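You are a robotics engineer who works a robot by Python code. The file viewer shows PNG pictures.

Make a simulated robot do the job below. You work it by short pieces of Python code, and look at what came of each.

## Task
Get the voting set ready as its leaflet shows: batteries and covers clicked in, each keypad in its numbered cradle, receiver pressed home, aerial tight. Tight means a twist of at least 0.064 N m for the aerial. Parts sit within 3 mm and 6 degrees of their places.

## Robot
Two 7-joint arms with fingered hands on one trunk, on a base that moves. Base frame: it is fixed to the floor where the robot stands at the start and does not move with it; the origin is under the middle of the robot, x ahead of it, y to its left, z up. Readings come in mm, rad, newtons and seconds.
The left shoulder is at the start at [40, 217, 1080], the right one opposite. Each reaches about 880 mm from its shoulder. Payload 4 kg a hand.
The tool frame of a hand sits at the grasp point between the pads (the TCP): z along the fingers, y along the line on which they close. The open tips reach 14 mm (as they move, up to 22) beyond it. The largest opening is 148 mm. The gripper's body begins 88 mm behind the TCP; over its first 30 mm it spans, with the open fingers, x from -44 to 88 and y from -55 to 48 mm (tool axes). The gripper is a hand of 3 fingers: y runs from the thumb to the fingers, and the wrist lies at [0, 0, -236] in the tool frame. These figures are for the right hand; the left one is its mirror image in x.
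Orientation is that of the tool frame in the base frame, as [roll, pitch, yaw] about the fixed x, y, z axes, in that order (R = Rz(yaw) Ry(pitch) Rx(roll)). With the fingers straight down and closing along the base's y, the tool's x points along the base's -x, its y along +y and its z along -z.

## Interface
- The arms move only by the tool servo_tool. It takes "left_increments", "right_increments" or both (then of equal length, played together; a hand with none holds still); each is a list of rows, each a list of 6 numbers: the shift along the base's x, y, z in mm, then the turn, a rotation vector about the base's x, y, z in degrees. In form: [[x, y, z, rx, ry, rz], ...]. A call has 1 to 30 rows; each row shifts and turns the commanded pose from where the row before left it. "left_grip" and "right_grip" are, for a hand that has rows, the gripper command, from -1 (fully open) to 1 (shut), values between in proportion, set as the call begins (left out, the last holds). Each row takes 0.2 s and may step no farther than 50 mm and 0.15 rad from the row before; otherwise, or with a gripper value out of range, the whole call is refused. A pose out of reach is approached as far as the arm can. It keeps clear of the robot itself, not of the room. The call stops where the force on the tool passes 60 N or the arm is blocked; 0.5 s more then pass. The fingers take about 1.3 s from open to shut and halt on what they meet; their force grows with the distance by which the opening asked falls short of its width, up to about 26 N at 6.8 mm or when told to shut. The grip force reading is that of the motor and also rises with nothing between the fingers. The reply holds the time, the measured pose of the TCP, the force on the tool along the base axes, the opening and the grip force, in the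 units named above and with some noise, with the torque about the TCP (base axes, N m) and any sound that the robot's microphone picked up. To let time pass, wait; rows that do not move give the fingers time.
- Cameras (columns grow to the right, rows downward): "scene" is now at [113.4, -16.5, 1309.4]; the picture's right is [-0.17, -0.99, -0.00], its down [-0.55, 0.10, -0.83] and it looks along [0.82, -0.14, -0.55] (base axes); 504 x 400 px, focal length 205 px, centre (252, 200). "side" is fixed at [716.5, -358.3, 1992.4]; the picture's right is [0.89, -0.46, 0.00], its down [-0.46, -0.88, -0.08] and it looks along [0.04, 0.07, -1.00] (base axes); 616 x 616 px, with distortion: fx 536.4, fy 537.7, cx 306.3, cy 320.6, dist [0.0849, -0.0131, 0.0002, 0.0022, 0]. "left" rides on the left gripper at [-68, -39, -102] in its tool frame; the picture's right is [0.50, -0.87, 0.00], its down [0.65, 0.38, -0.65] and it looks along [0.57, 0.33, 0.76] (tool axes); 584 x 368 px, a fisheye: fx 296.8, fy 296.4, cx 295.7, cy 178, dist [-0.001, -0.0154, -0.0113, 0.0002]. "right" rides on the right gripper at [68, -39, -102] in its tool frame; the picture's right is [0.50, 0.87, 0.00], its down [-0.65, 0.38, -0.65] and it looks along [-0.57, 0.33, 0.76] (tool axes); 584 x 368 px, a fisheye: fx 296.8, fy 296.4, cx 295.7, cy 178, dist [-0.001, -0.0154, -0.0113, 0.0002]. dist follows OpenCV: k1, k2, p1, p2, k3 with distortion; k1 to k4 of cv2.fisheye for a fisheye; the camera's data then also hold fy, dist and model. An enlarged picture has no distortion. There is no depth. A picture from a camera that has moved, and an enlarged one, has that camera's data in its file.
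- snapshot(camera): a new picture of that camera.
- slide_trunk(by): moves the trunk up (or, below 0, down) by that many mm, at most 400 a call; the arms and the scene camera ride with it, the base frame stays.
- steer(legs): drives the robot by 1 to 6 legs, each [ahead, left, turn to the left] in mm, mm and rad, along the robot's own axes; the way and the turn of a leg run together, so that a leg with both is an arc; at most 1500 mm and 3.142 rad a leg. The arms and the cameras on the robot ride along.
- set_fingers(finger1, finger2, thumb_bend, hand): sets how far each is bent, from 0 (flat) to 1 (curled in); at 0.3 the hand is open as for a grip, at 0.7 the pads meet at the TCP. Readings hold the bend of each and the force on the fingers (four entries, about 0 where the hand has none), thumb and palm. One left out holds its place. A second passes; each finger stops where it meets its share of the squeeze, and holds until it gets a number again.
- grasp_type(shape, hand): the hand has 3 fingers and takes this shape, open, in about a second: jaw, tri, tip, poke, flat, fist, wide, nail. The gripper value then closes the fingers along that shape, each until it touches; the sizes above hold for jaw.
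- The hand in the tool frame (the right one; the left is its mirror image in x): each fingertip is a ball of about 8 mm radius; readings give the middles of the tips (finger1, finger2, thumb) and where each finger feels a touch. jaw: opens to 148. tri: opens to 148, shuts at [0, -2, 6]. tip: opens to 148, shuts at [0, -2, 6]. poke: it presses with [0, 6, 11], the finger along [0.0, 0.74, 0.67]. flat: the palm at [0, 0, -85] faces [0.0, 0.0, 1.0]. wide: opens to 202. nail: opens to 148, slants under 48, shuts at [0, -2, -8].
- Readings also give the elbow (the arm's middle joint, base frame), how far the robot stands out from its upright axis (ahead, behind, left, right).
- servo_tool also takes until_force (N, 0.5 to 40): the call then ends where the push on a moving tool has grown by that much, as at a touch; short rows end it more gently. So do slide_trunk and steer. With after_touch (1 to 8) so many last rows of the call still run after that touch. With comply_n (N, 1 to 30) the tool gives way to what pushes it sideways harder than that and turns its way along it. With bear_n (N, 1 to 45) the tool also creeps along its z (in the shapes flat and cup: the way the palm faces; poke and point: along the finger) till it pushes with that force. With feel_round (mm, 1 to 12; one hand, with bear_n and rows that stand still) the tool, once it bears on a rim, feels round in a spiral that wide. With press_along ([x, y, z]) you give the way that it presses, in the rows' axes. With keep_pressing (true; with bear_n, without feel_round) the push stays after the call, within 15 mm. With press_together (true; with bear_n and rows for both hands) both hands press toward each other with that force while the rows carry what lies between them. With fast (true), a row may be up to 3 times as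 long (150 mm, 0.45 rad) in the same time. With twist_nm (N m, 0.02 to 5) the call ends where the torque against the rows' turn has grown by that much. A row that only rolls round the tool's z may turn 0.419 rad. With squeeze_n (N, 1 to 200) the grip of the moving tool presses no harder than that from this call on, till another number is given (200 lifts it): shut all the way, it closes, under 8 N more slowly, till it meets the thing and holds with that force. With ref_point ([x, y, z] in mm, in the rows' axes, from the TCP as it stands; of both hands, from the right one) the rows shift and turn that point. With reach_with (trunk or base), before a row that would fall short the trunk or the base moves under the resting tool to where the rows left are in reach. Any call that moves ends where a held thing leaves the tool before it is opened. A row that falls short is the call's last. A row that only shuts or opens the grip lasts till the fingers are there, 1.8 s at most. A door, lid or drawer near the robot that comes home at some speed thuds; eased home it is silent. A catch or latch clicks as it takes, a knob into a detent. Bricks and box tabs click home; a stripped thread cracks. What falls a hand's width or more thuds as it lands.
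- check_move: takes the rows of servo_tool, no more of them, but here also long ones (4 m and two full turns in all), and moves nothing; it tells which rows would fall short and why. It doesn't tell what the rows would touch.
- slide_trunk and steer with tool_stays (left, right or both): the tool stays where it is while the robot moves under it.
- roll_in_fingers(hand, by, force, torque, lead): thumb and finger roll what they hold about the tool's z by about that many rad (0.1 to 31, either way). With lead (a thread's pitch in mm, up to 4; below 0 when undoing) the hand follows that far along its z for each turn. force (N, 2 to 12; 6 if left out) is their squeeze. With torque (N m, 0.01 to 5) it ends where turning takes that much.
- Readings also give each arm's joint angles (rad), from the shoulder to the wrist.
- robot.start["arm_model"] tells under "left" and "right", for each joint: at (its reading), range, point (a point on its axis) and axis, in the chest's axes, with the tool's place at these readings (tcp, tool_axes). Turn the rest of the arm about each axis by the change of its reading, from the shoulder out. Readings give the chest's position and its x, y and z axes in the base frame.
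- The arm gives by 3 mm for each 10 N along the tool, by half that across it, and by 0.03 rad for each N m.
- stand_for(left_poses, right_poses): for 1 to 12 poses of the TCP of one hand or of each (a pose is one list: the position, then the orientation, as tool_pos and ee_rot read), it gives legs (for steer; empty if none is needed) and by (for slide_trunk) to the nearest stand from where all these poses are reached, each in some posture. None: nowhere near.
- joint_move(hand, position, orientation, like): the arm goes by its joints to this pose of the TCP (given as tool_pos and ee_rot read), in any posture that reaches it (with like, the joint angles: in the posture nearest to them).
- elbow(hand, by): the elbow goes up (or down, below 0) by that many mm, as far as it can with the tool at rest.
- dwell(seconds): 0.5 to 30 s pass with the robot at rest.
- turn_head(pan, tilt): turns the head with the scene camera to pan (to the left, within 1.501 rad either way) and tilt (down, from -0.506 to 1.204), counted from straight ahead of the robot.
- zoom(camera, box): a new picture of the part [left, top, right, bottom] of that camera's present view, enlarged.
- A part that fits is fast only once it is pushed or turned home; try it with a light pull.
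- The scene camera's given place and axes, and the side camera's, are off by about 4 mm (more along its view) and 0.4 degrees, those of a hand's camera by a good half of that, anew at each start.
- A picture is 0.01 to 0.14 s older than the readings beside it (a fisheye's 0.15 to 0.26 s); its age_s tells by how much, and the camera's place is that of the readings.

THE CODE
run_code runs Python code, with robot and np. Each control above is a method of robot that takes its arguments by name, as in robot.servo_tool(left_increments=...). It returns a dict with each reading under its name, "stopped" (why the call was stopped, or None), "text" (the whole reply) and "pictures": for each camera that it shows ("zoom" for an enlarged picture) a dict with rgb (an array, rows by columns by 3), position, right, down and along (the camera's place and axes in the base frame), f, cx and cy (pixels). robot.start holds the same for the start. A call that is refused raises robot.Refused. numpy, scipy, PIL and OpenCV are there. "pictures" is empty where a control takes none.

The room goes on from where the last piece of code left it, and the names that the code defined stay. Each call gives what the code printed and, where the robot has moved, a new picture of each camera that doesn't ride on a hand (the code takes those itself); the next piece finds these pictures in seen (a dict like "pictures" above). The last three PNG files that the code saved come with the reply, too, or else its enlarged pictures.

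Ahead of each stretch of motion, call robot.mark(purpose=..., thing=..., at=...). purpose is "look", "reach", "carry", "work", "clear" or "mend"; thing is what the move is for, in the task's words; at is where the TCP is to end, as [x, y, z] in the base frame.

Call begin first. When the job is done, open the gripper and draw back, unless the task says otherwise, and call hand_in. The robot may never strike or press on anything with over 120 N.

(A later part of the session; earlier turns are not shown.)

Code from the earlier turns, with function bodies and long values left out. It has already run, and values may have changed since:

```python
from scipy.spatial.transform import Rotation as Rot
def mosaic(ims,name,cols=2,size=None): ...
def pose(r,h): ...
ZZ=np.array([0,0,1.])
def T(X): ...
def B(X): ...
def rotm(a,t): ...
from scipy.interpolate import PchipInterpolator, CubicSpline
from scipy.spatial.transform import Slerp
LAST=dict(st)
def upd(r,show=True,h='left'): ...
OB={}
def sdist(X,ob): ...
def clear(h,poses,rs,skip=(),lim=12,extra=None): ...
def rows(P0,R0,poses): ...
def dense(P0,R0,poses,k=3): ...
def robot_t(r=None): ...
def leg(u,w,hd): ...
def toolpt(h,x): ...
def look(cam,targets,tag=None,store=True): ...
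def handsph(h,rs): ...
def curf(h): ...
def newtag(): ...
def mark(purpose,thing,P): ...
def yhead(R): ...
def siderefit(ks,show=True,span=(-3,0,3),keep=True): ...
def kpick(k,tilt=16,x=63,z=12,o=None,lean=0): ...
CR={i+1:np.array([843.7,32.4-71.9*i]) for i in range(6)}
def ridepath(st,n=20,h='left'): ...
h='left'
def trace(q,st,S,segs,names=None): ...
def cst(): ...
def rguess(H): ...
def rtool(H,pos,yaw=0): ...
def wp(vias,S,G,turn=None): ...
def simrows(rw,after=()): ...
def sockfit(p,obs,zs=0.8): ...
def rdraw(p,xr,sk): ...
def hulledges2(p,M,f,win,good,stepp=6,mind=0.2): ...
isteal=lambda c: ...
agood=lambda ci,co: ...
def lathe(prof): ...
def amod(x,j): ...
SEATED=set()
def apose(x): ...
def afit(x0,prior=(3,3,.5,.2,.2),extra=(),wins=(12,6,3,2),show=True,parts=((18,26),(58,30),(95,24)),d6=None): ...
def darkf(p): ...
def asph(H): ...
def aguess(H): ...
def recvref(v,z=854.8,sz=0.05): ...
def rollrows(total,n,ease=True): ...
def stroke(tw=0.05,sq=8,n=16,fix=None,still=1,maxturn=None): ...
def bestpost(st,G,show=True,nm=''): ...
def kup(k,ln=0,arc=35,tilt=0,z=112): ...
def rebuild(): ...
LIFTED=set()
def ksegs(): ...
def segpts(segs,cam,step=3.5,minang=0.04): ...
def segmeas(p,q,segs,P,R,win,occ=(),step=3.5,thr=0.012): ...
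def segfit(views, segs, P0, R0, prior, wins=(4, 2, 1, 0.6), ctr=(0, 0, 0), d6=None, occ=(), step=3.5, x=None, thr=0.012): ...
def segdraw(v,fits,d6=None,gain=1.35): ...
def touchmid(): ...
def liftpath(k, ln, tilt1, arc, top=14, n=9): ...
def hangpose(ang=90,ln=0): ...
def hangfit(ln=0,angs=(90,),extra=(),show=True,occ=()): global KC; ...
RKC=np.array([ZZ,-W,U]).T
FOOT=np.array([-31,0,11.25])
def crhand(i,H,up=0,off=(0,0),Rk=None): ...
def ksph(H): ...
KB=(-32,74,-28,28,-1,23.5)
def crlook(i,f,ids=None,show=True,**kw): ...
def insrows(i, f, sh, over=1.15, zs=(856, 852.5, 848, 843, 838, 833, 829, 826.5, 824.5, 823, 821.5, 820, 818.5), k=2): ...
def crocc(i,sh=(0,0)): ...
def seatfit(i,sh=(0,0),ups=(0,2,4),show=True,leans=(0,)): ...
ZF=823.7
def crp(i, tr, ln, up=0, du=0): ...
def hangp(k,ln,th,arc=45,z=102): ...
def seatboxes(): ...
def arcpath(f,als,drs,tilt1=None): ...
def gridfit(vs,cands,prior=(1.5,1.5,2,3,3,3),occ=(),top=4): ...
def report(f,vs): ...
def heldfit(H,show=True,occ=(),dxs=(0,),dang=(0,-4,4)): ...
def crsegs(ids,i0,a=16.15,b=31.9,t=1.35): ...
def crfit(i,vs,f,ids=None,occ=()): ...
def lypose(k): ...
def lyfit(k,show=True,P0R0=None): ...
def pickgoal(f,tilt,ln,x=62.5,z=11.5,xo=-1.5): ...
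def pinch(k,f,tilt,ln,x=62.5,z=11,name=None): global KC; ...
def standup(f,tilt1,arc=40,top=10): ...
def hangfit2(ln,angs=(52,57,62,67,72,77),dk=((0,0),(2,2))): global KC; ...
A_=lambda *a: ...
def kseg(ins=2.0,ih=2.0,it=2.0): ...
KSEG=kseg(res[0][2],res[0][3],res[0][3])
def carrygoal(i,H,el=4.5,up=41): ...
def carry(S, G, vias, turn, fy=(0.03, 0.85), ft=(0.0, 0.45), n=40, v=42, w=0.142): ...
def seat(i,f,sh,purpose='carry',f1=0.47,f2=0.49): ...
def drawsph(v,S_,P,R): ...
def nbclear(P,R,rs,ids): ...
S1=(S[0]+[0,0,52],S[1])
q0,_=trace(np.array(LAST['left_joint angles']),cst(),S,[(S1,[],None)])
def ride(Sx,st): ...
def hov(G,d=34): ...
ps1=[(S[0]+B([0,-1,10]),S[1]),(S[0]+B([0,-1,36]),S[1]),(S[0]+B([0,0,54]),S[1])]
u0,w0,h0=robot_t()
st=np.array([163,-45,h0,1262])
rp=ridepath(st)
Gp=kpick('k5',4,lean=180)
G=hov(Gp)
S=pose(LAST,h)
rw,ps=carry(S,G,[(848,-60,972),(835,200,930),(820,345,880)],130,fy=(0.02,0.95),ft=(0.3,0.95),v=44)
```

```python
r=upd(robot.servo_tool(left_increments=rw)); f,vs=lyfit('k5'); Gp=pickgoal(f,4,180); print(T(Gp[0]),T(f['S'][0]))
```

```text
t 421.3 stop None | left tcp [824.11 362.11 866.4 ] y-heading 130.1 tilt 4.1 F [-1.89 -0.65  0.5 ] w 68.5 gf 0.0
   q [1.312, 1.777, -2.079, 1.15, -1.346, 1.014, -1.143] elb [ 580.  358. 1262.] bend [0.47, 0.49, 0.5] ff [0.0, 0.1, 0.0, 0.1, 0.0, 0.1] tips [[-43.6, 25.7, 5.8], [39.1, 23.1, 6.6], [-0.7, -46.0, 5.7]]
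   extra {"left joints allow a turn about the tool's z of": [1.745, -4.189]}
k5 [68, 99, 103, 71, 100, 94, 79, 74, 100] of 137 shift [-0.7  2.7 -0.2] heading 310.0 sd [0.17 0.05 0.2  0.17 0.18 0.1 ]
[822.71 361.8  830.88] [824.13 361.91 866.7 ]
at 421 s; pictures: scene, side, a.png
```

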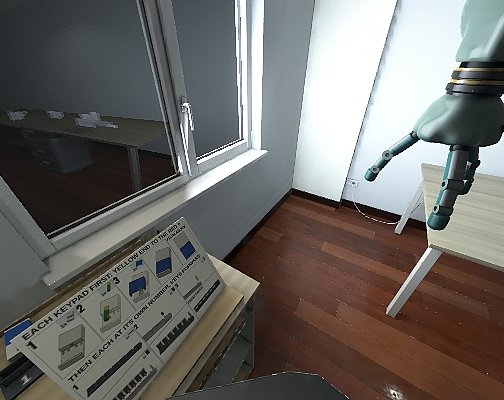

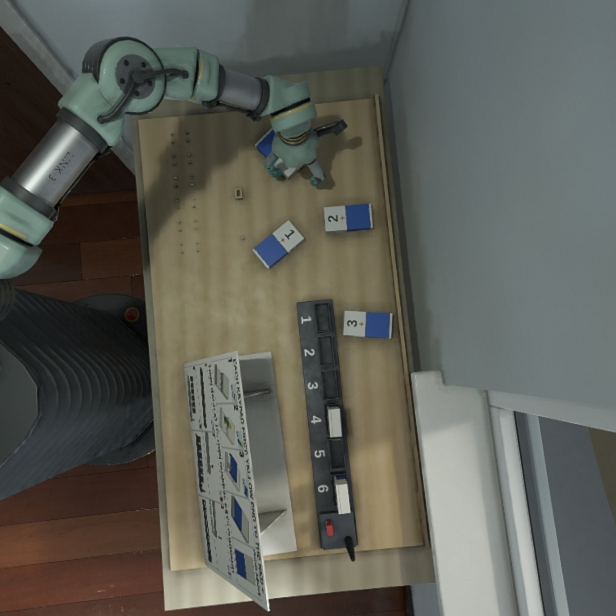

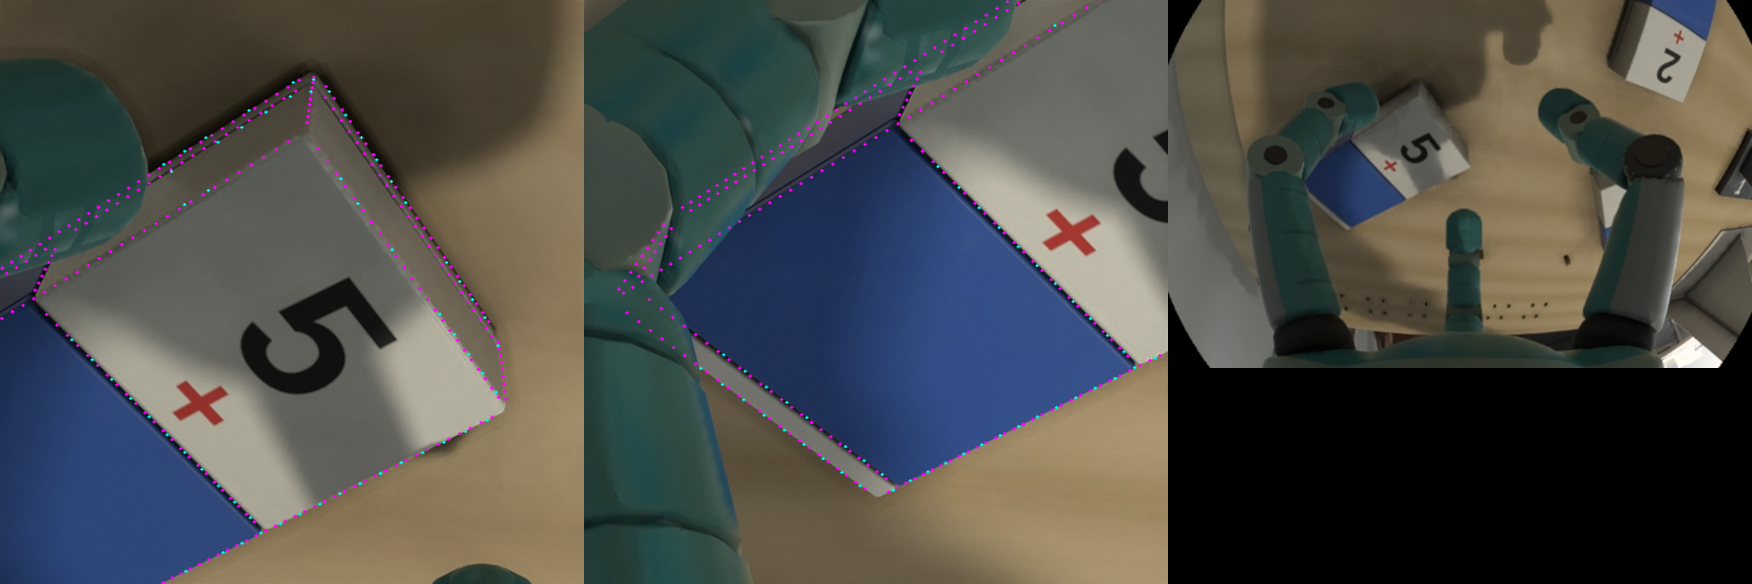

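```python
f2,vs=pinch('k5',f,4,180,x=65.5,z=10.8)
```

```text
t 423.4 stop None | left tcp [824.78 358.29 829.4 ] y-heading 129.7 tilt 3.9 F [1.1  0.22 0.8 ] w 68.1 gf 0.3
   q [1.337, 1.677, -2.292, 1.066, -1.1, 0.874, -1.218] elb [ 605.  333. 1247.] bend [0.47, 0.49, 0.5] ff [0.9, 0.0, 0.0, 0.0, 0.0, 0.0] tips [[-43.6, 25.7, 5.8], [39.1, 23.1, 6.6], [-0.7, -46.0, 5.7]]
   extra {'left_touch': [[-43.3, 30.4, 15.0], None, None], "left joints allow a turn about the tool's z of": [1.745, -4.189]}
t 424.9 stop None | left tcp [824.3  358.96 828.4 ] y-heading 129.8 tilt 3.8 F [-0.21  1.32  2.8 ] w 55.2 gf 4.2
   q [1.337, 1.677, -2.292, 1.065, -1.1, 0.876, -1.218] elb [ 606.  335. 1248.] bend [0.55, 0.52, 0.5] ff [4.0, 3.8, 0.0, 0.0, 0.1, 0.1] tips [[-31.2, 17.2, 6.3], [35.4, 20.1, 6.5], [-0.7, -46.0, 5.7]]
   extra {'left_mean force': [-0.12, 0.33, 1.63], 'left_touch': [[-25.3, 19.1, 10.3], [30.4, 22.2, 9.7], None], 'right_mean force': [0.2, 0.26, -0.12]}
k5 [84, 67, 58, 80, 80, 13, 82, 56, 57] of 109 shift [-0.2 -2.9 -0.1] heading 308.5 sd [0.18 0.06 0.16 0.18 0.15 0.14]
n 84 of 109 foot [752.6 445.9 822.9] lean (u,w) deg [ 38.5 -51.5] keys face 122.3 contacts [array([62.7, 27.2,  5.9]), array([ 60.8, -28.5,   6.3])]
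KC [61.74 -0.67  6.11]
at 425 s; pictures: scene, side, a.png
```

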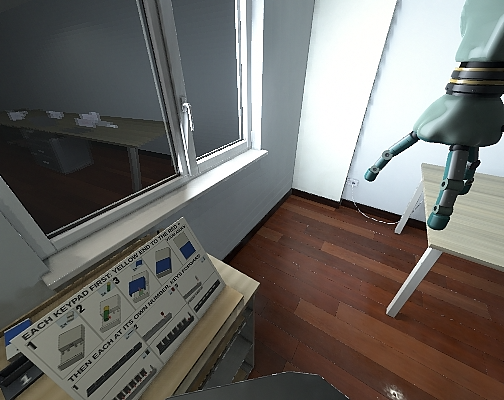

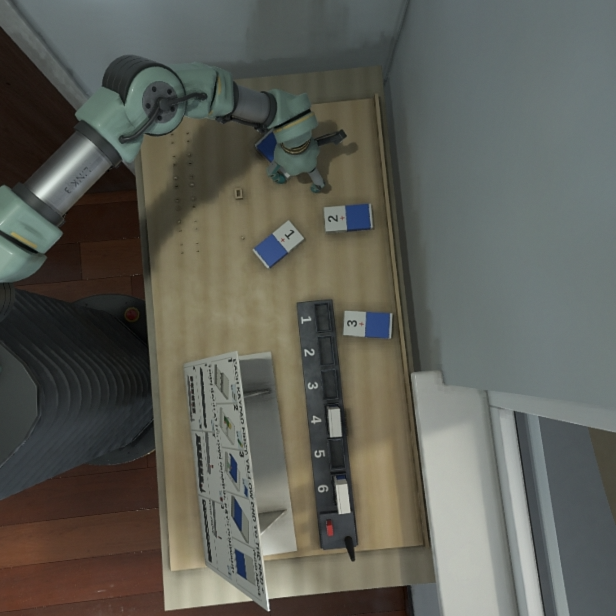

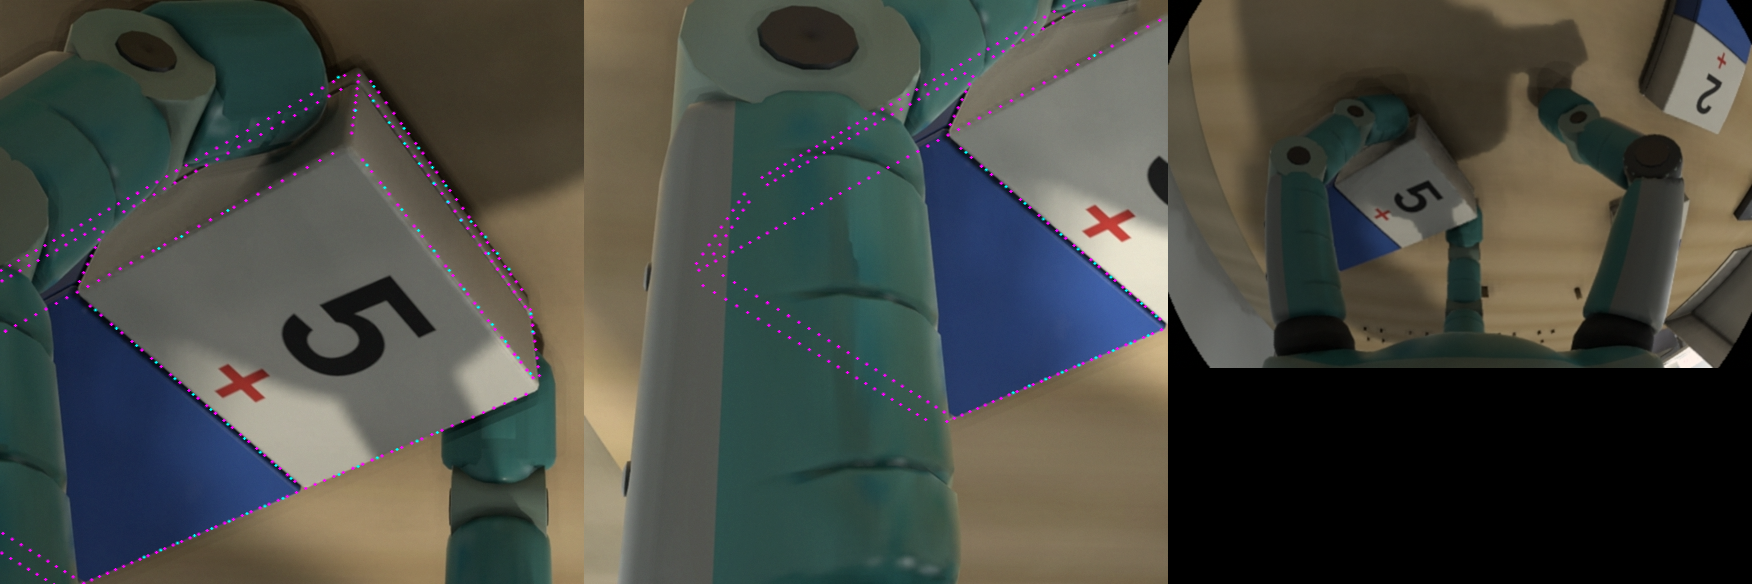

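```python
LAST['left_touch']=[[-25.3,17.2,6.4],[30.4,20.1,6.4],None]; Pt,Rt=f2['S']; KC=f2['R'].T@(Pt+Rt@touchmid()-f2['P']); print(KC)
rw,ps=standup(f2,-27,arc=30,top=8)
print(clear(h,dense(*f2['S'],ps),curf(h),skip=('k5',)),robot.check_move(left_increments=rw)['text'][:30]); simrows(rw)
LIFTED.add('k5'); rebuild(); seatboxes()
mark('carry','keypad 5',ps[-1][0]); r=upd(robot.servo_tool(left_increments=rw))
f,vs=hangfit2(180,angs=(60,65,70,75,80))
```

```text
[63.47 -0.64  9.84]
{'table': (2.2, 0, 10)} every row is in reach
left fin
  sim [ 1.31  1.59 -1.92  1.02 -2.05  1.73 -1.14] e0 lf346 mg0.28 ew337 [ 626.  311. 1247.]
t 427.1 stop None | left tcp [806.47 381.86 912.5 ] y-heading 129.8 tilt 26.9 F [-0.17 -0.93 -0.5 ] w 51.5 gf 3.2
   q [1.236, 1.609, -1.866, 1.049, -2.032, 1.7, -1.121] elb [ 625.  312. 1253.] bend [0.59, 0.51, 0.5] ff [2.9, 2.7, 0.1, 0.0, 0.0, 0.1] tips [[-23.4, 16.1, 4.8], [37.5, 19.7, 6.2], [-0.7, -46.0, 5.7]]
   extra {'left_touch': [[-19.2, 16.8, 4.6], [35.5, 20.3, 7.0], None], "left joints allow a turn about the tool's z of": [1.745, -4.014]}
[(273, 372), (275, 372), (225, 370), (105, 373)]
n 275 of 372 foot [774.1 409.  822.3] lean (u,w) deg [  8.3 -10.4] keys face 305.5 contacts [array([65.3, 27. , 10.5]), array([ 64. , -27.9,  10.4])]
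theta 76.6
at 427 s; pictures: scene, side, a.png
```

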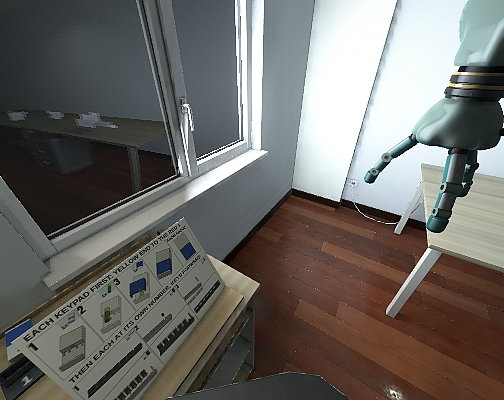

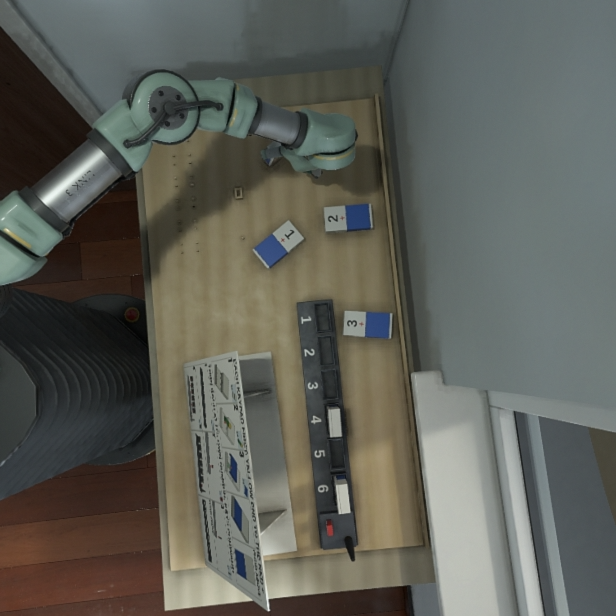

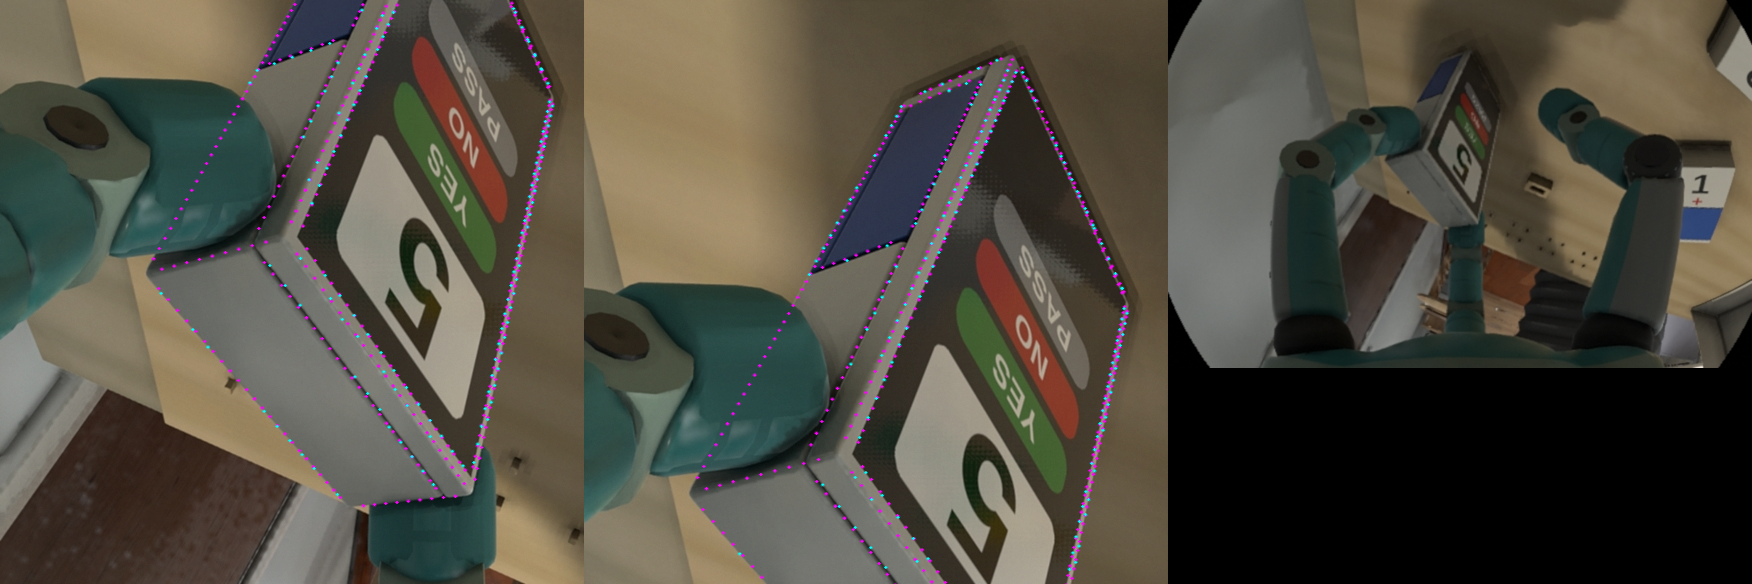

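```python
H5=f['H']; S=pose(LAST,h); G=carrygoal(5,H5,el=3.0); print(T(G[0]),yhead(G[1]),T(-G[1][:,2]))
rw,ps=carry(S,G,[(800,375,948),(860,180,968),(908,-60,976),(912,-200,976),(893,-248,968),(866,-255,962)],-130,fy=(0.02,0.8),ft=(0,0.4),n=60,v=38)
dn=dense(*S,ps); print(clear(h,dn,curf(h),extra=ksph(H5),lim=25),robot.check_move(left_increments=rw)['text'][:30]); simrows(rw,after=[(crhand(5,H5,up=15),[],None)])
for P,R in ps[-8:]: print(T(P+R@(H5[0]+H5[1]@FOOT)).round(),end=' ')
```

```text
[ 824.24 -264.28  960.55] 4.077175607373971 [-0.18 -0.02  0.98]
22 rows, max step 38 mm 0.140 rad
{'table': (12.0, 0, 38), 'cradles': (9.4, 65, 36), 'seat4': (14.9, 65, 36), 'seat6': (13.9, 62, 44)} every row is in reach
left fin
  sim [ 1.46  0.68 -1.64  1.23 -2.3   1.68 -2.17] e0 lf141 mg0.53 ew326 [ 700.   -5. 1236.]
   0      [ 1.41  0.68 -1.65  1.26 -2.36  1.63 -2.09] e0 lf112 mg0.50 sp0.04 [ 698.   -5. 1220.]
[907. -81. 880.] [ 910. -118.  880.] [ 911. -155.  880.] [ 909. -192.  880.] [ 902. -229.  878.] [ 877. -252.  870.] [ 852. -256.  865.] [ 839. -255.  863.]
at 427 s; pictures: scene, side
```

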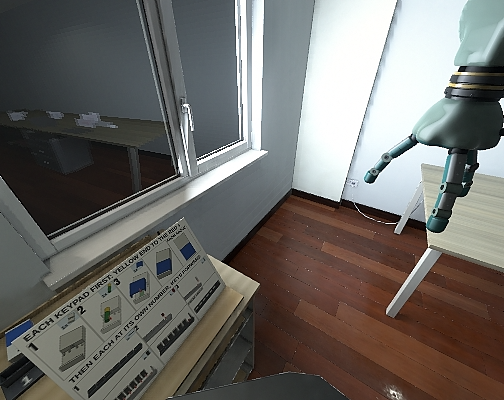

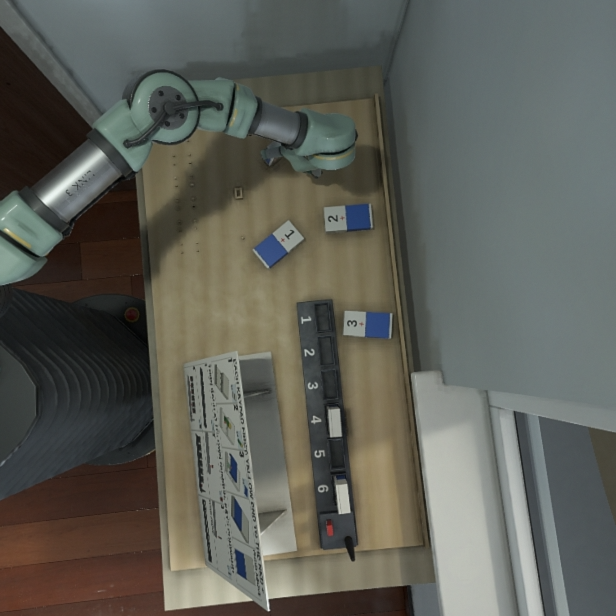

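```python
def slowend(S,ps,k,n):
    seq=[S]+ps; tail=seq[-k-1:]; Ps=np.array([p for p,_ in tail]); fn=PchipInterpolator(np.arange(k+1),Ps); sl=Slerp(np.arange(k+1),Rot.from_matrix([r_ for _,r_ in tail]))
    wt=np.linspace(1.35,0.75,n); ts=np.minimum(np.cumsum(wt)/wt.sum()*k,k); ps2=ps[:-k]+[(fn(t),sl(t).as_matrix()) for t in ts]; return rows(*S,ps2),ps2
rw,ps=slowend(S,ps,5,7); print(len(rw),np.linalg.norm(np.array(rw)[-9:,:3],axis=1).round())
mark('carry','keypad 5',G[0]); r=upd(robot.servo_tool(left_increments=rw))
def nbocc(): return [(B([CR[j][0],CR[j][1],ZF])-RKC@FOOT,RKC,KB) for j in SEATED]
f,vs=heldfit(H5,dxs=(0,2),dang=(0,-3,3,-6,6),occ=nbocc()); g,cv_=crlook(5,f)
```

```text
24 [35. 35. 34. 33. 27. 23. 17.  9.  5.]
t 432.6 stop None | left tcp [ 825.37 -266.8   960.4 ] y-heading 4.2 tilt 10.8 F [-0.85 -0.02 -1.7 ] w 51.4 gf 3.2
   q [1.433, 0.707, -1.553, 1.293, -2.386, 1.759, -2.175] elb [ 705.   -1. 1227.] bend [0.59, 0.51, 0.5] ff [2.9, 3.0, 0.0, 0.1, 0.1, 0.0] tips [[-23.4, 16.1, 4.8], [37.5, 19.7, 6.2], [-0.7, -46.0, 5.7]]
   extra {'left_touch': [[-18.5, 16.7, 4.4], [35.4, 20.0, 7.2], None], "left joints allow a turn about the tool's z of": [0.873, -5.411]}
[(229, 350), (228, 350), (147, 333), (128, 333)]
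n 229 of 350 foot [ 844.9 -258.2  862.8] lean (u,w) deg [-0.3  0.1] keys face 180.1 contacts [array([65.8, 26.2, 10.1]), array([ 64.1, -27.8,  10. ])]
cradle 5 [(np.float64(0.95), [3.5, 0.2, -0.2, 0.1]), (np.float64(0.95), [3.4, 0.2, -0.1, 0.1]), (np.float64(0.94), [3.4, 1.7, -0.1, 0.1]), (np.float64(0.91), [3.4, 3.2, -0.0, 0.1])]
at 433 s; pictures: scene, side, a.png, b.png
```

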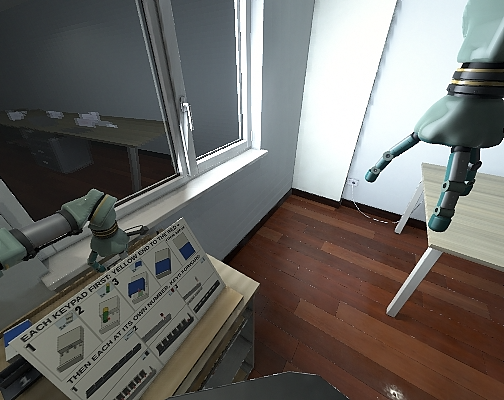

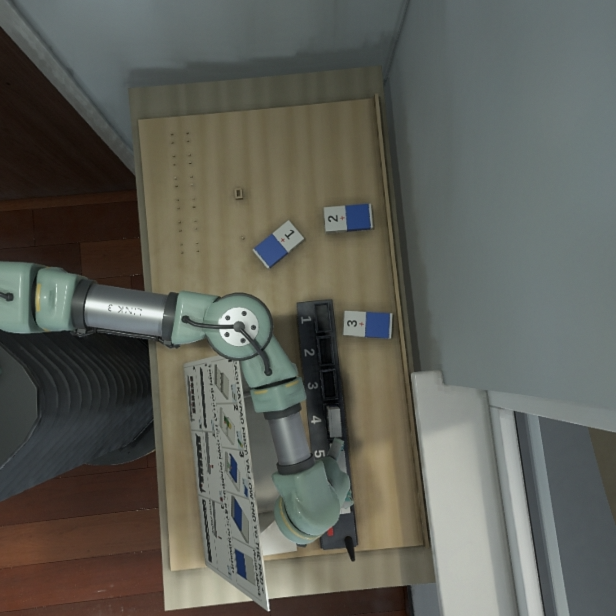

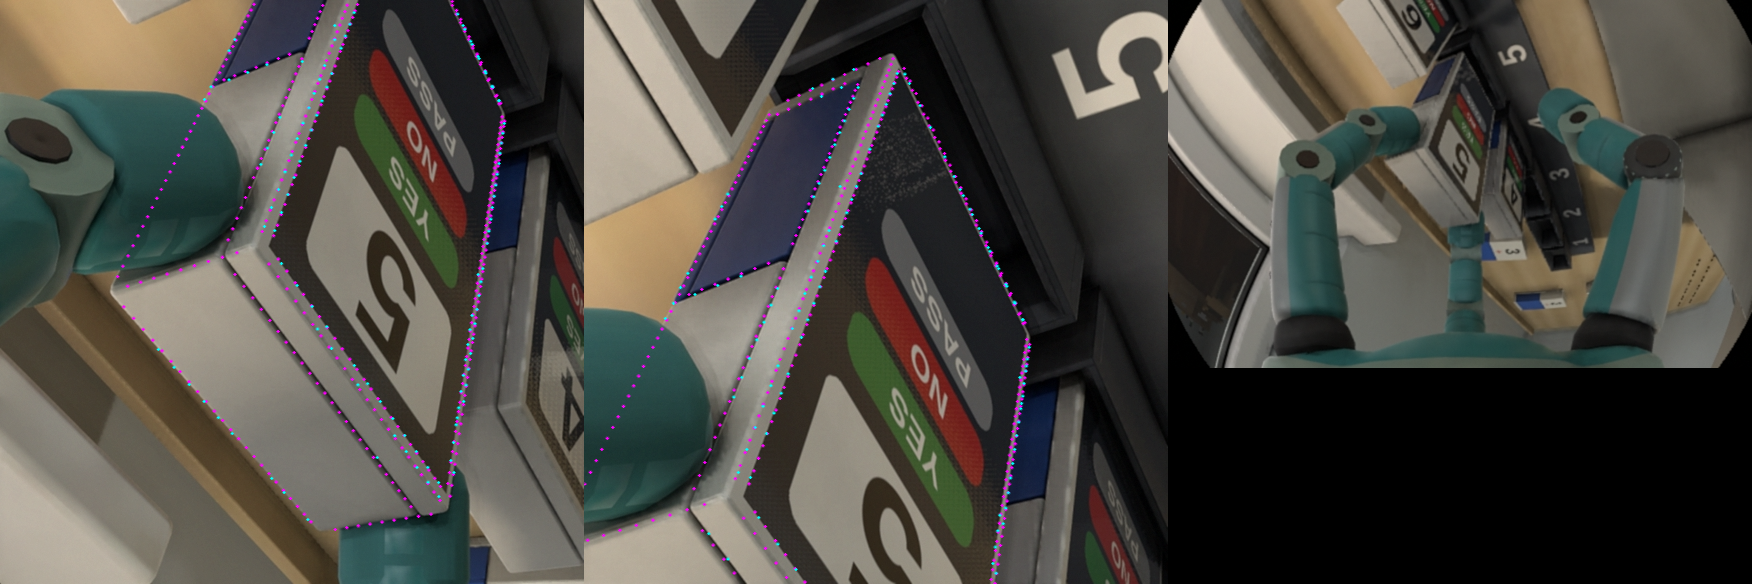

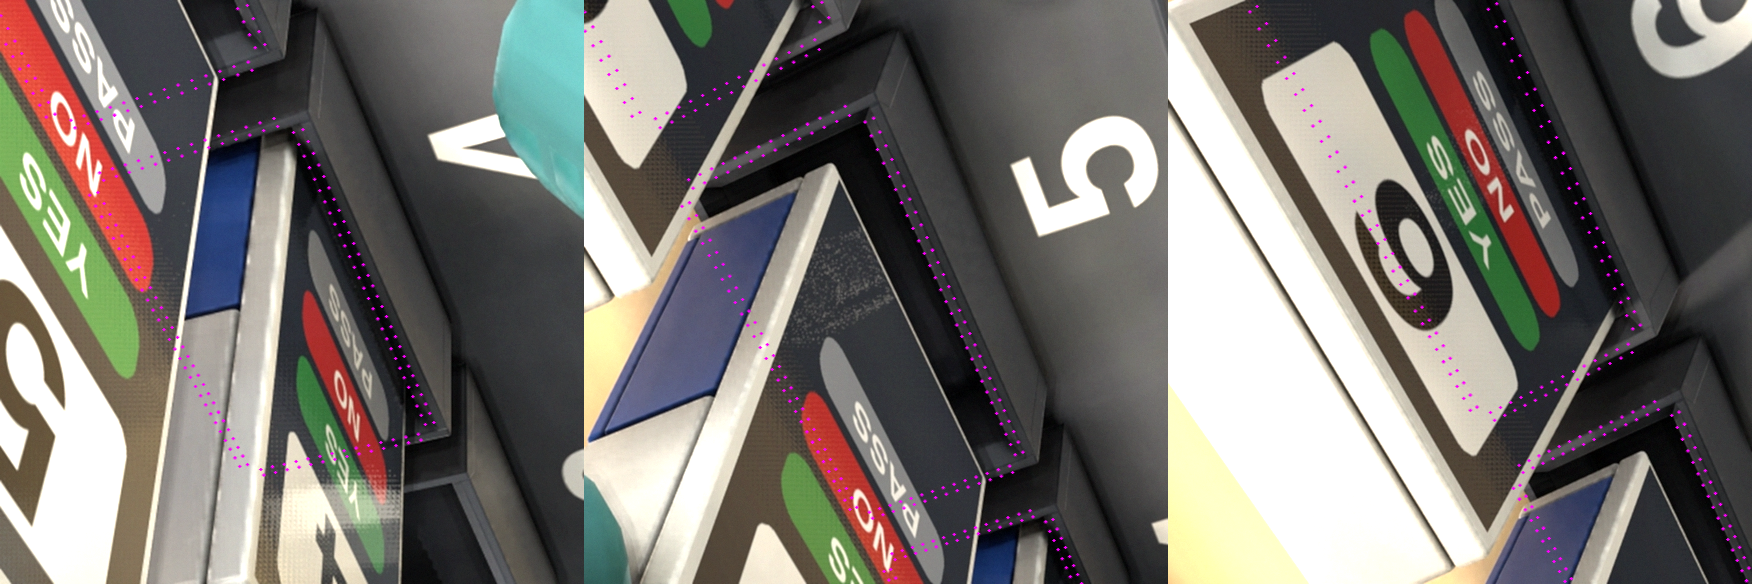

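```python
def nbfit(j,f,sh=(0,0),show=None):
    P0=B([CR[j][0]+sh[0],CR[j][1]+sh[1],ZF])-RKC@FOOT
    vs,full=look(h,[('kt',T(P0+RKC@[55,0,14]),42),('kb',T(P0+RKC@[15,0,14]),42)],newtag()); oc=crocc(j,sh)+[(f['P'],f['R'],KB)]+[(B([CR[i][0]+sh[0],CR[i][1]+sh[1],ZF])-RKC@FOOT,RKC,KB) for i in SEATED if i!=j]
    fs=[segfit(vs,KSEG,P0+B([a,b,0]),RKC,(1.5,1.5,1,0.5,0.7,0.5),ctr=(30,0,11),wins=(2,1.2,0.8,0.6),occ=oc) for a in (-1.5,0,1.5) for b in (-1.5,0,1.5)]
    g=max(fs,key=lambda g:g['n']); print('seated',j,[x['n'] for x in fs],'of',g['vis'],'foot-CR',(T(g['P']+g['R']@FOOT)-[CR[j][0],CR[j][1],ZF]).round(1),'top-CR',(T(g['P']+g['R']@[73,0,11.25])-[CR[j][0],CR[j][1],ZF+104]).round(1),'sd',g['sd'][:3].round(2))
    return g,[segdraw(v_,[(KSEG,g)]) for v_ in vs]
g6,i6=nbfit(6,f,(2,0.5)); g4,i4=nbfit(4,f,(2,0.5)); mosaic(i6+i4,'a.png',cols=4)
def lowrel(i,f,sh,nb,rs):
    for up in np.arange(0,25,0.5):
        _,ps=insrows(i,f,sh,zs=(856,ZF+up)); P,R=ps[-1]
        if nbclear(P-B([sh[0],sh[1],0]),R,rs,nb)>0: return up
t_=LAST['left_touch']; r1=(abs(t_[0][0])+8)/.866; r2=(abs(t_[1][0])+8)/.866; print(r1,r2,curf(h))
print([lowrel(5,f,(2.1,0.5),[4,6],[r1+d,r2+d,46]) for d in (-3,0,2,4)])
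```

```text
seated 6 [167, 164, 128, 166, 164, 145, 166, 170, 131] of 232 foot-CR [2.9 0.5 0.2] top-CR [ 1.8 -0.3  0.2] sd [0.22 0.12 0.24]
seated 4 [144, 153, 154, 152, 148, 155, 102, 94, 155] of 247 foot-CR [ 1.8  1.8 -1.1] top-CR [ 1.9  1.4 -1.1] sd [0.3  0.73 0.53]
30.600461893764436 50.11547344110854 [(np.float64(28.40369694247564), 4.8), (np.float64(42.3596506123457), 6.2), (np.float64(46.00532577865306), 5.7)]
[np.float64(7.5), np.float64(11.0), np.float64(13.0), np.float64(14.0)]
at 433 s; pictures: none, as the robot has not moved
```

```python
sh=(2.2,0.8); print(lowrel(5,f,sh,[4,6],[34.5,52.3,46]))
rw,ps=insrows(5,f,sh,zs=(857.5,853,848.5,844,840,837.5,836.3))
mark('carry','keypad 5',ps[-1][0]); r=upd(robot.servo_tool(left_increments=rw,until_force=2.5))
f,vs=seatfit(5,sh,ups=(13,15,17),leans=(0,))
P,R=pose(LAST,h); print(nbclear(P-B([sh[0],sh[1],0]),R,[r1,r2,46],[4]),nbclear(P-B([sh[0],sh[1],0]),R,[r1,r2,46],[6]))
g6,i6=nbfit(6,f,sh); vz,full=look(h,[('f1',toolpt(h,(-32,20,5)),30),('f2',toolpt(h,(46,24,8)),30)],newtag()); mosaic([np.clip(v_['rgb']*1.4,0,255).astype(np.uint8) for v_ in vz],'b.png',cols=2)
```

```text
14.0
t 434.4 stop None | left tcp [ 826.54 -262.99  934.6 ] y-heading 4.1 tilt 10.4 F [-0.06 -0.13 -1.3 ] w 51.8 gf 3.0
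   q [1.384, 0.702, -1.552, 1.264, -2.384, 1.709, -2.168] elb [ 702.    0. 1210.] bend [0.59, 0.51, 0.5] ff [3.2, 2.9, 0.0, 0.0, 0.0, 0.0] tips [[-23.4, 16.1, 4.8], [37.5, 19.7, 6.2], [-0.7, -46.0, 5.7]]
   extra {'left_touch': [[-18.9, 16.4, 4.9], [35.2, 20.7, 6.2], None], "left joints allow a turn about the tool's z of": [0.873, -5.411]}
[173, 177, 182] of 279 foot [ 846.7 -253.8  836.4] top [ 846.1 -253.2  940.4] lean [-0.3  0.3] keys face 180.2 sd [0.22 0.29 0.47 0.27 0.23 0.15]
2.170219697078121 1.317420681685995
seated 6 [171, 161, 149, 178, 183, 133, 141, 173, 157] of 260 foot-CR [ 3.1  0.7 -0.9] top-CR [ 2.6  0.3 -0.9] sd [0.12 0.05 0.22]
at 434 s; pictures: scene, side, a.png, b.png
```

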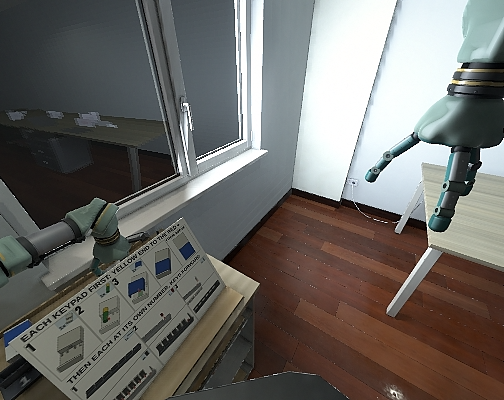

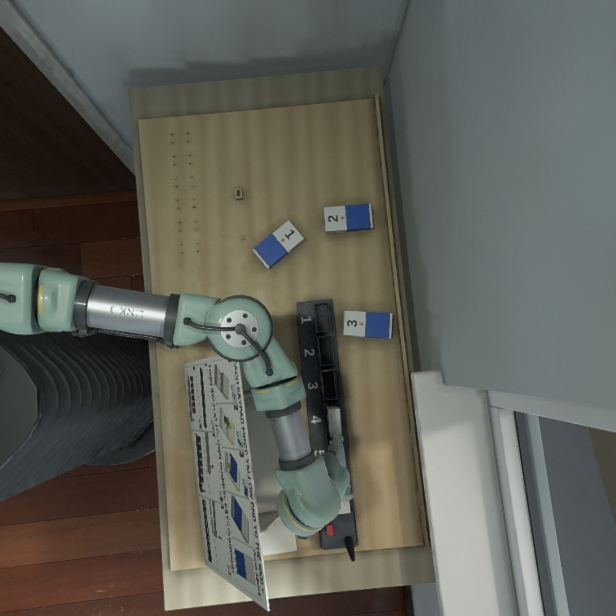

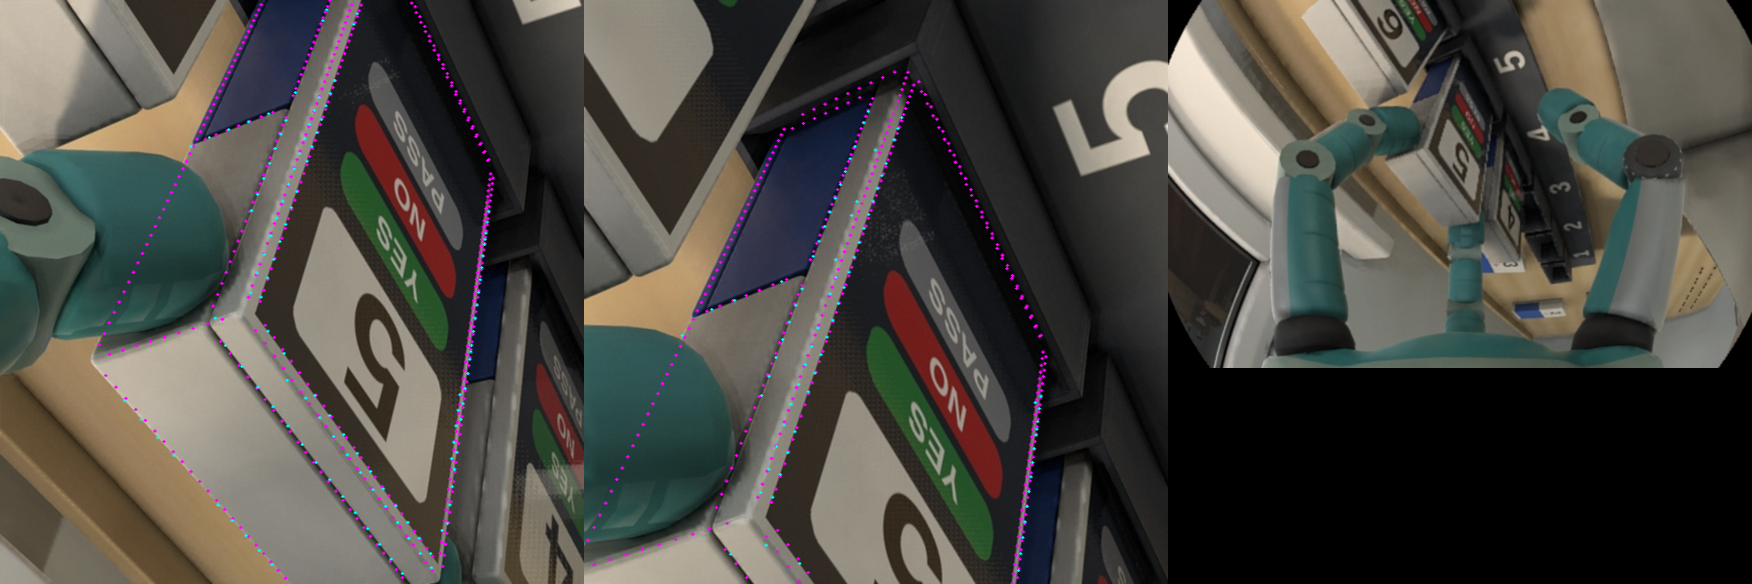

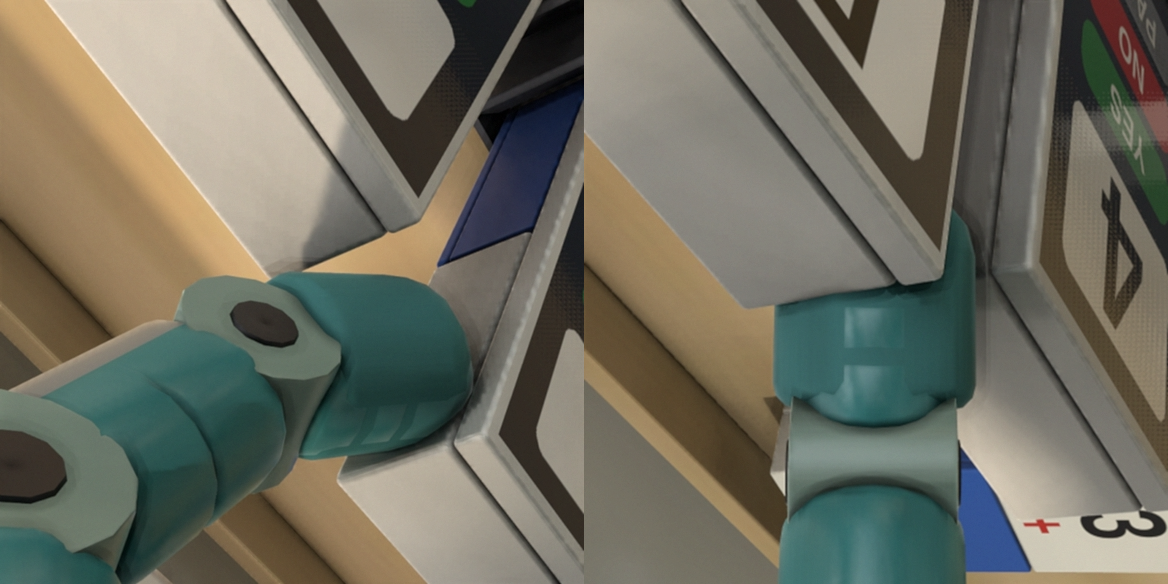

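```python
mark('clear','keypad 5',pose(LAST,h)[0]); r=upd(robot.set_fingers(finger1=0.56,finger2=0.465,hand='left'))
f,vs=seatfit(5,sh,ups=(1,3,8,14),leans=(0,))
```

```text
t 435.8 stop None | left tcp [ 825.7  -262.25  935.8 ] y-heading 4.1 tilt 10.5 F [ 0.13  0.48 -0.3 ] w 54.8 gf 0.0
   q [1.386, 0.7, -1.555, 1.265, -2.386, 1.71, -2.166] elb [ 702.    0. 1210.] bend [0.56, 0.49, 0.5] ff [0.1, 0.1, 0.0, 0.1, 0.0, 0.1] tips [[-29.0, 18.3, 5.3], [40.8, 21.0, 6.6], [-0.7, -46.0, 5.7]]
   extra {'left_mean force': [-0.02, -0.64, 0.23], 'right_mean force': [-0.01, 0.11, 0.0]}
[186, 186, 150, 161] of 303 foot [ 845.3 -254.1  824.2] top [ 845.2 -254.2  928.2] lean [-0.1 -0. ] keys face 180.9 sd [0.27 0.33 0.41 0.23 0.21 0.16]
at 436 s; pictures: scene, side, a.png
```

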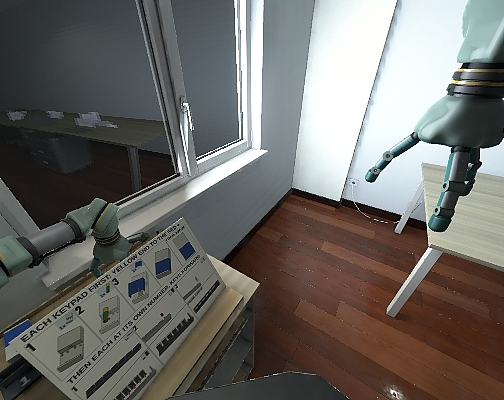

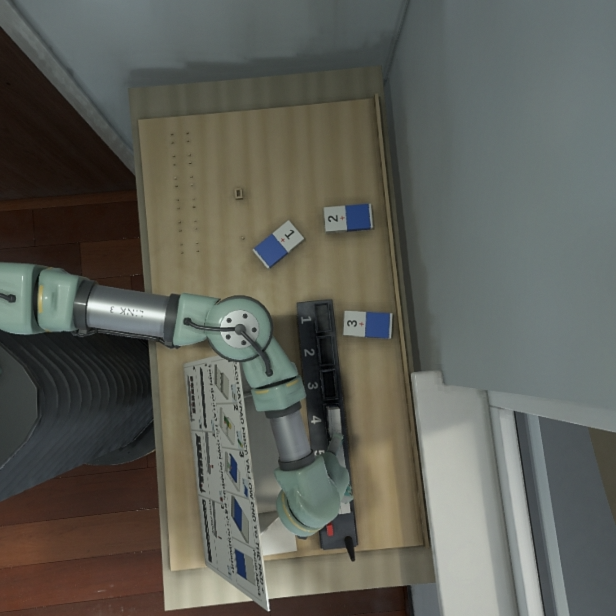

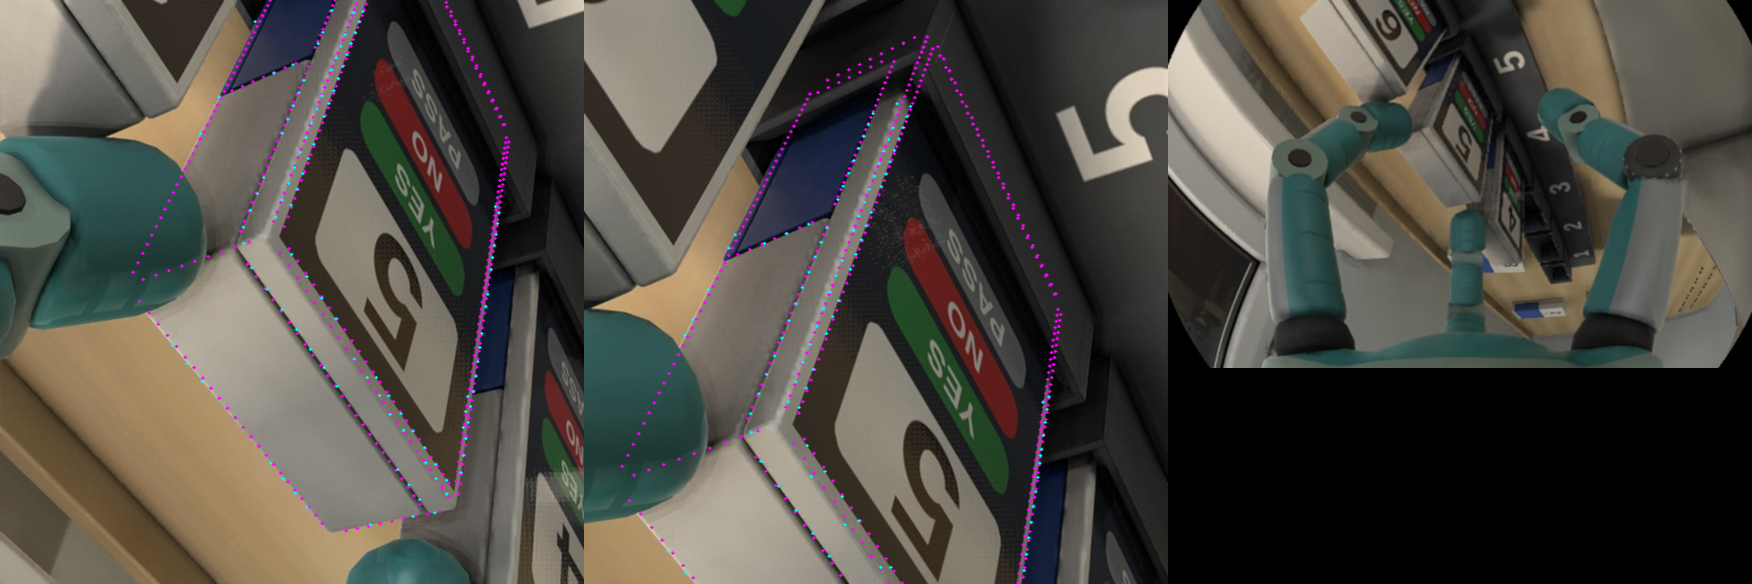

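```python
SEATED.append(5) if isinstance(SEATED,list) else SEATED.add(5)
LIFTED.discard('k5'); rebuild(); seatboxes(); print(OB['rail'])
def partclear(G,rs):
    S_=handsph(h,rs); X=T(G[0]+S_[:,:3]@G[1].T); d=lambda ob,sl:round(float((sdist(X[sl],OB[ob])-S_[sl,3]).min()),1)
    return dict(crad=d('cradles',slice(0,20)),dock=d('dock',slice(0,20)),thumb_k3=d('k3all',slice(20,30)),rail=d('rail',slice(20,30)))
for x in (62,65):
  for tilt in (8,12,16,20,24):
    G=kpick('k3',tilt,x=x,z=11)
    print('x',x,'tilt',tilt,[(r_,list(partclear(G,[r_,r_,r_]).values())) for r_ in (49,58,70,82)], 'split',list(partclear(G,[47,47,82]).values()))
```

```text
(array([1013.  ,   30.  ,  821.13]), array([  4.5 , 480.  ,   9.37]), array([[1., 0., 0.],
       [0., 1., 0.],
       [0., 0., 1.]]))
x 62 tilt 8 [(49, [8.5, 4.6, -9.4, 32.3]), (58, [6.5, -0.5, -8.1, 24.5]), (70, [1.5, -6.5, -6.5, 14.4]), (82, [-4.0, -9.6, -1.5, 4.4])] split [8.9, 5.8, -1.5, 4.4]
x 62 tilt 12 [(49, [5.7, 4.3, -4.8, 34.3]), (58, [4.2, -1.0, -2.9, 27.1]), (70, [0.1, -7.6, -0.4, 17.8]), (82, [-5.3, -11.1, 3.4, 10.0])] split [6.1, 5.4, 3.4, 10.0]
x 62 tilt 16 [(49, [2.9, 3.8, -0.2, 37.0]), (58, [1.4, -1.3, 2.3, 30.6]), (70, [-1.2, -8.4, 5.6, 22.1]), (82, [-6.6, -12.6, 9.3, 16.5])] split [3.3, 4.8, 9.3, 16.5]
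x 62 tilt 20 [(49, [0.1, 3.1, 4.3, 40.3]), (58, [-1.5, -1.6, 7.4, 34.3]), (70, [-3.2, -8.6, 11.5, 27.3]), (82, [-7.7, -12.5, 15.6, 23.4])] split [0.5, 4.1, 15.6, 23.4]
x 62 tilt 24 [(49, [-2.7, 2.3, 8.6, 44.0]), (58, [-4.3, -2.2, 12.3, 38.4]), (70, [-5.7, -8.4, 17.2, 32.9]), (82, [-8.6, -14.1, 22.1, 30.3])] split [-2.2, 3.4, 22.1, 30.3]
x 65 tilt 8 [(49, [6.2, 1.8, -9.4, 35.2]), (58, [3.6, -3.1, -8.1, 27.4]), (70, [-1.4, -8.7, -6.5, 17.1]), (82, [-7.0, -9.6, -3.2, 7.0])] split [6.5, 3.0, -3.2, 7.0]
x 65 tilt 12 [(49, [3.5, 1.4, -4.8, 37.2]), (58, [2.1, -3.6, -2.9, 29.9]), (70, [-2.8, -8.6, -0.4, 20.4]), (82, [-8.3, -11.1, 2.3, 12.1])] split [3.8, 2.6, 2.3, 12.1]
x 65 tilt 16 [(49, [0.7, 1.1, -0.2, 39.8]), (58, [-0.3, -4.1, 2.3, 33.3]), (70, [-4.2, -9.3, 5.6, 24.6]), (82, [-9.5, -12.6, 8.9, 18.3])] split [1.0, 2.3, 8.9, 18.3]
x 65 tilt 20 [(49, [-2.0, 0.7, 4.3, 43.0]), (58, [-2.9, -4.5, 7.4, 36.9]), (70, [-5.4, -10.5, 11.5, 29.6]), (82, [-10.6, -12.5, 15.6, 24.9])] split [-1.7, 1.6, 15.6, 24.9]
x 65 tilt 24 [(49, [-4.7, -0.1, 8.6, 46.7]), (58, [-5.2, -4.7, 12.3, 41.0]), (70, [-6.5, -11.4, 17.2, 35.0]), (82, [-11.6, -14.1, 22.1, 31.8])] split [-4.4, 0.9, 22.1, 31.8]
at 436 s; pictures: none, as the robot has not moved
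```

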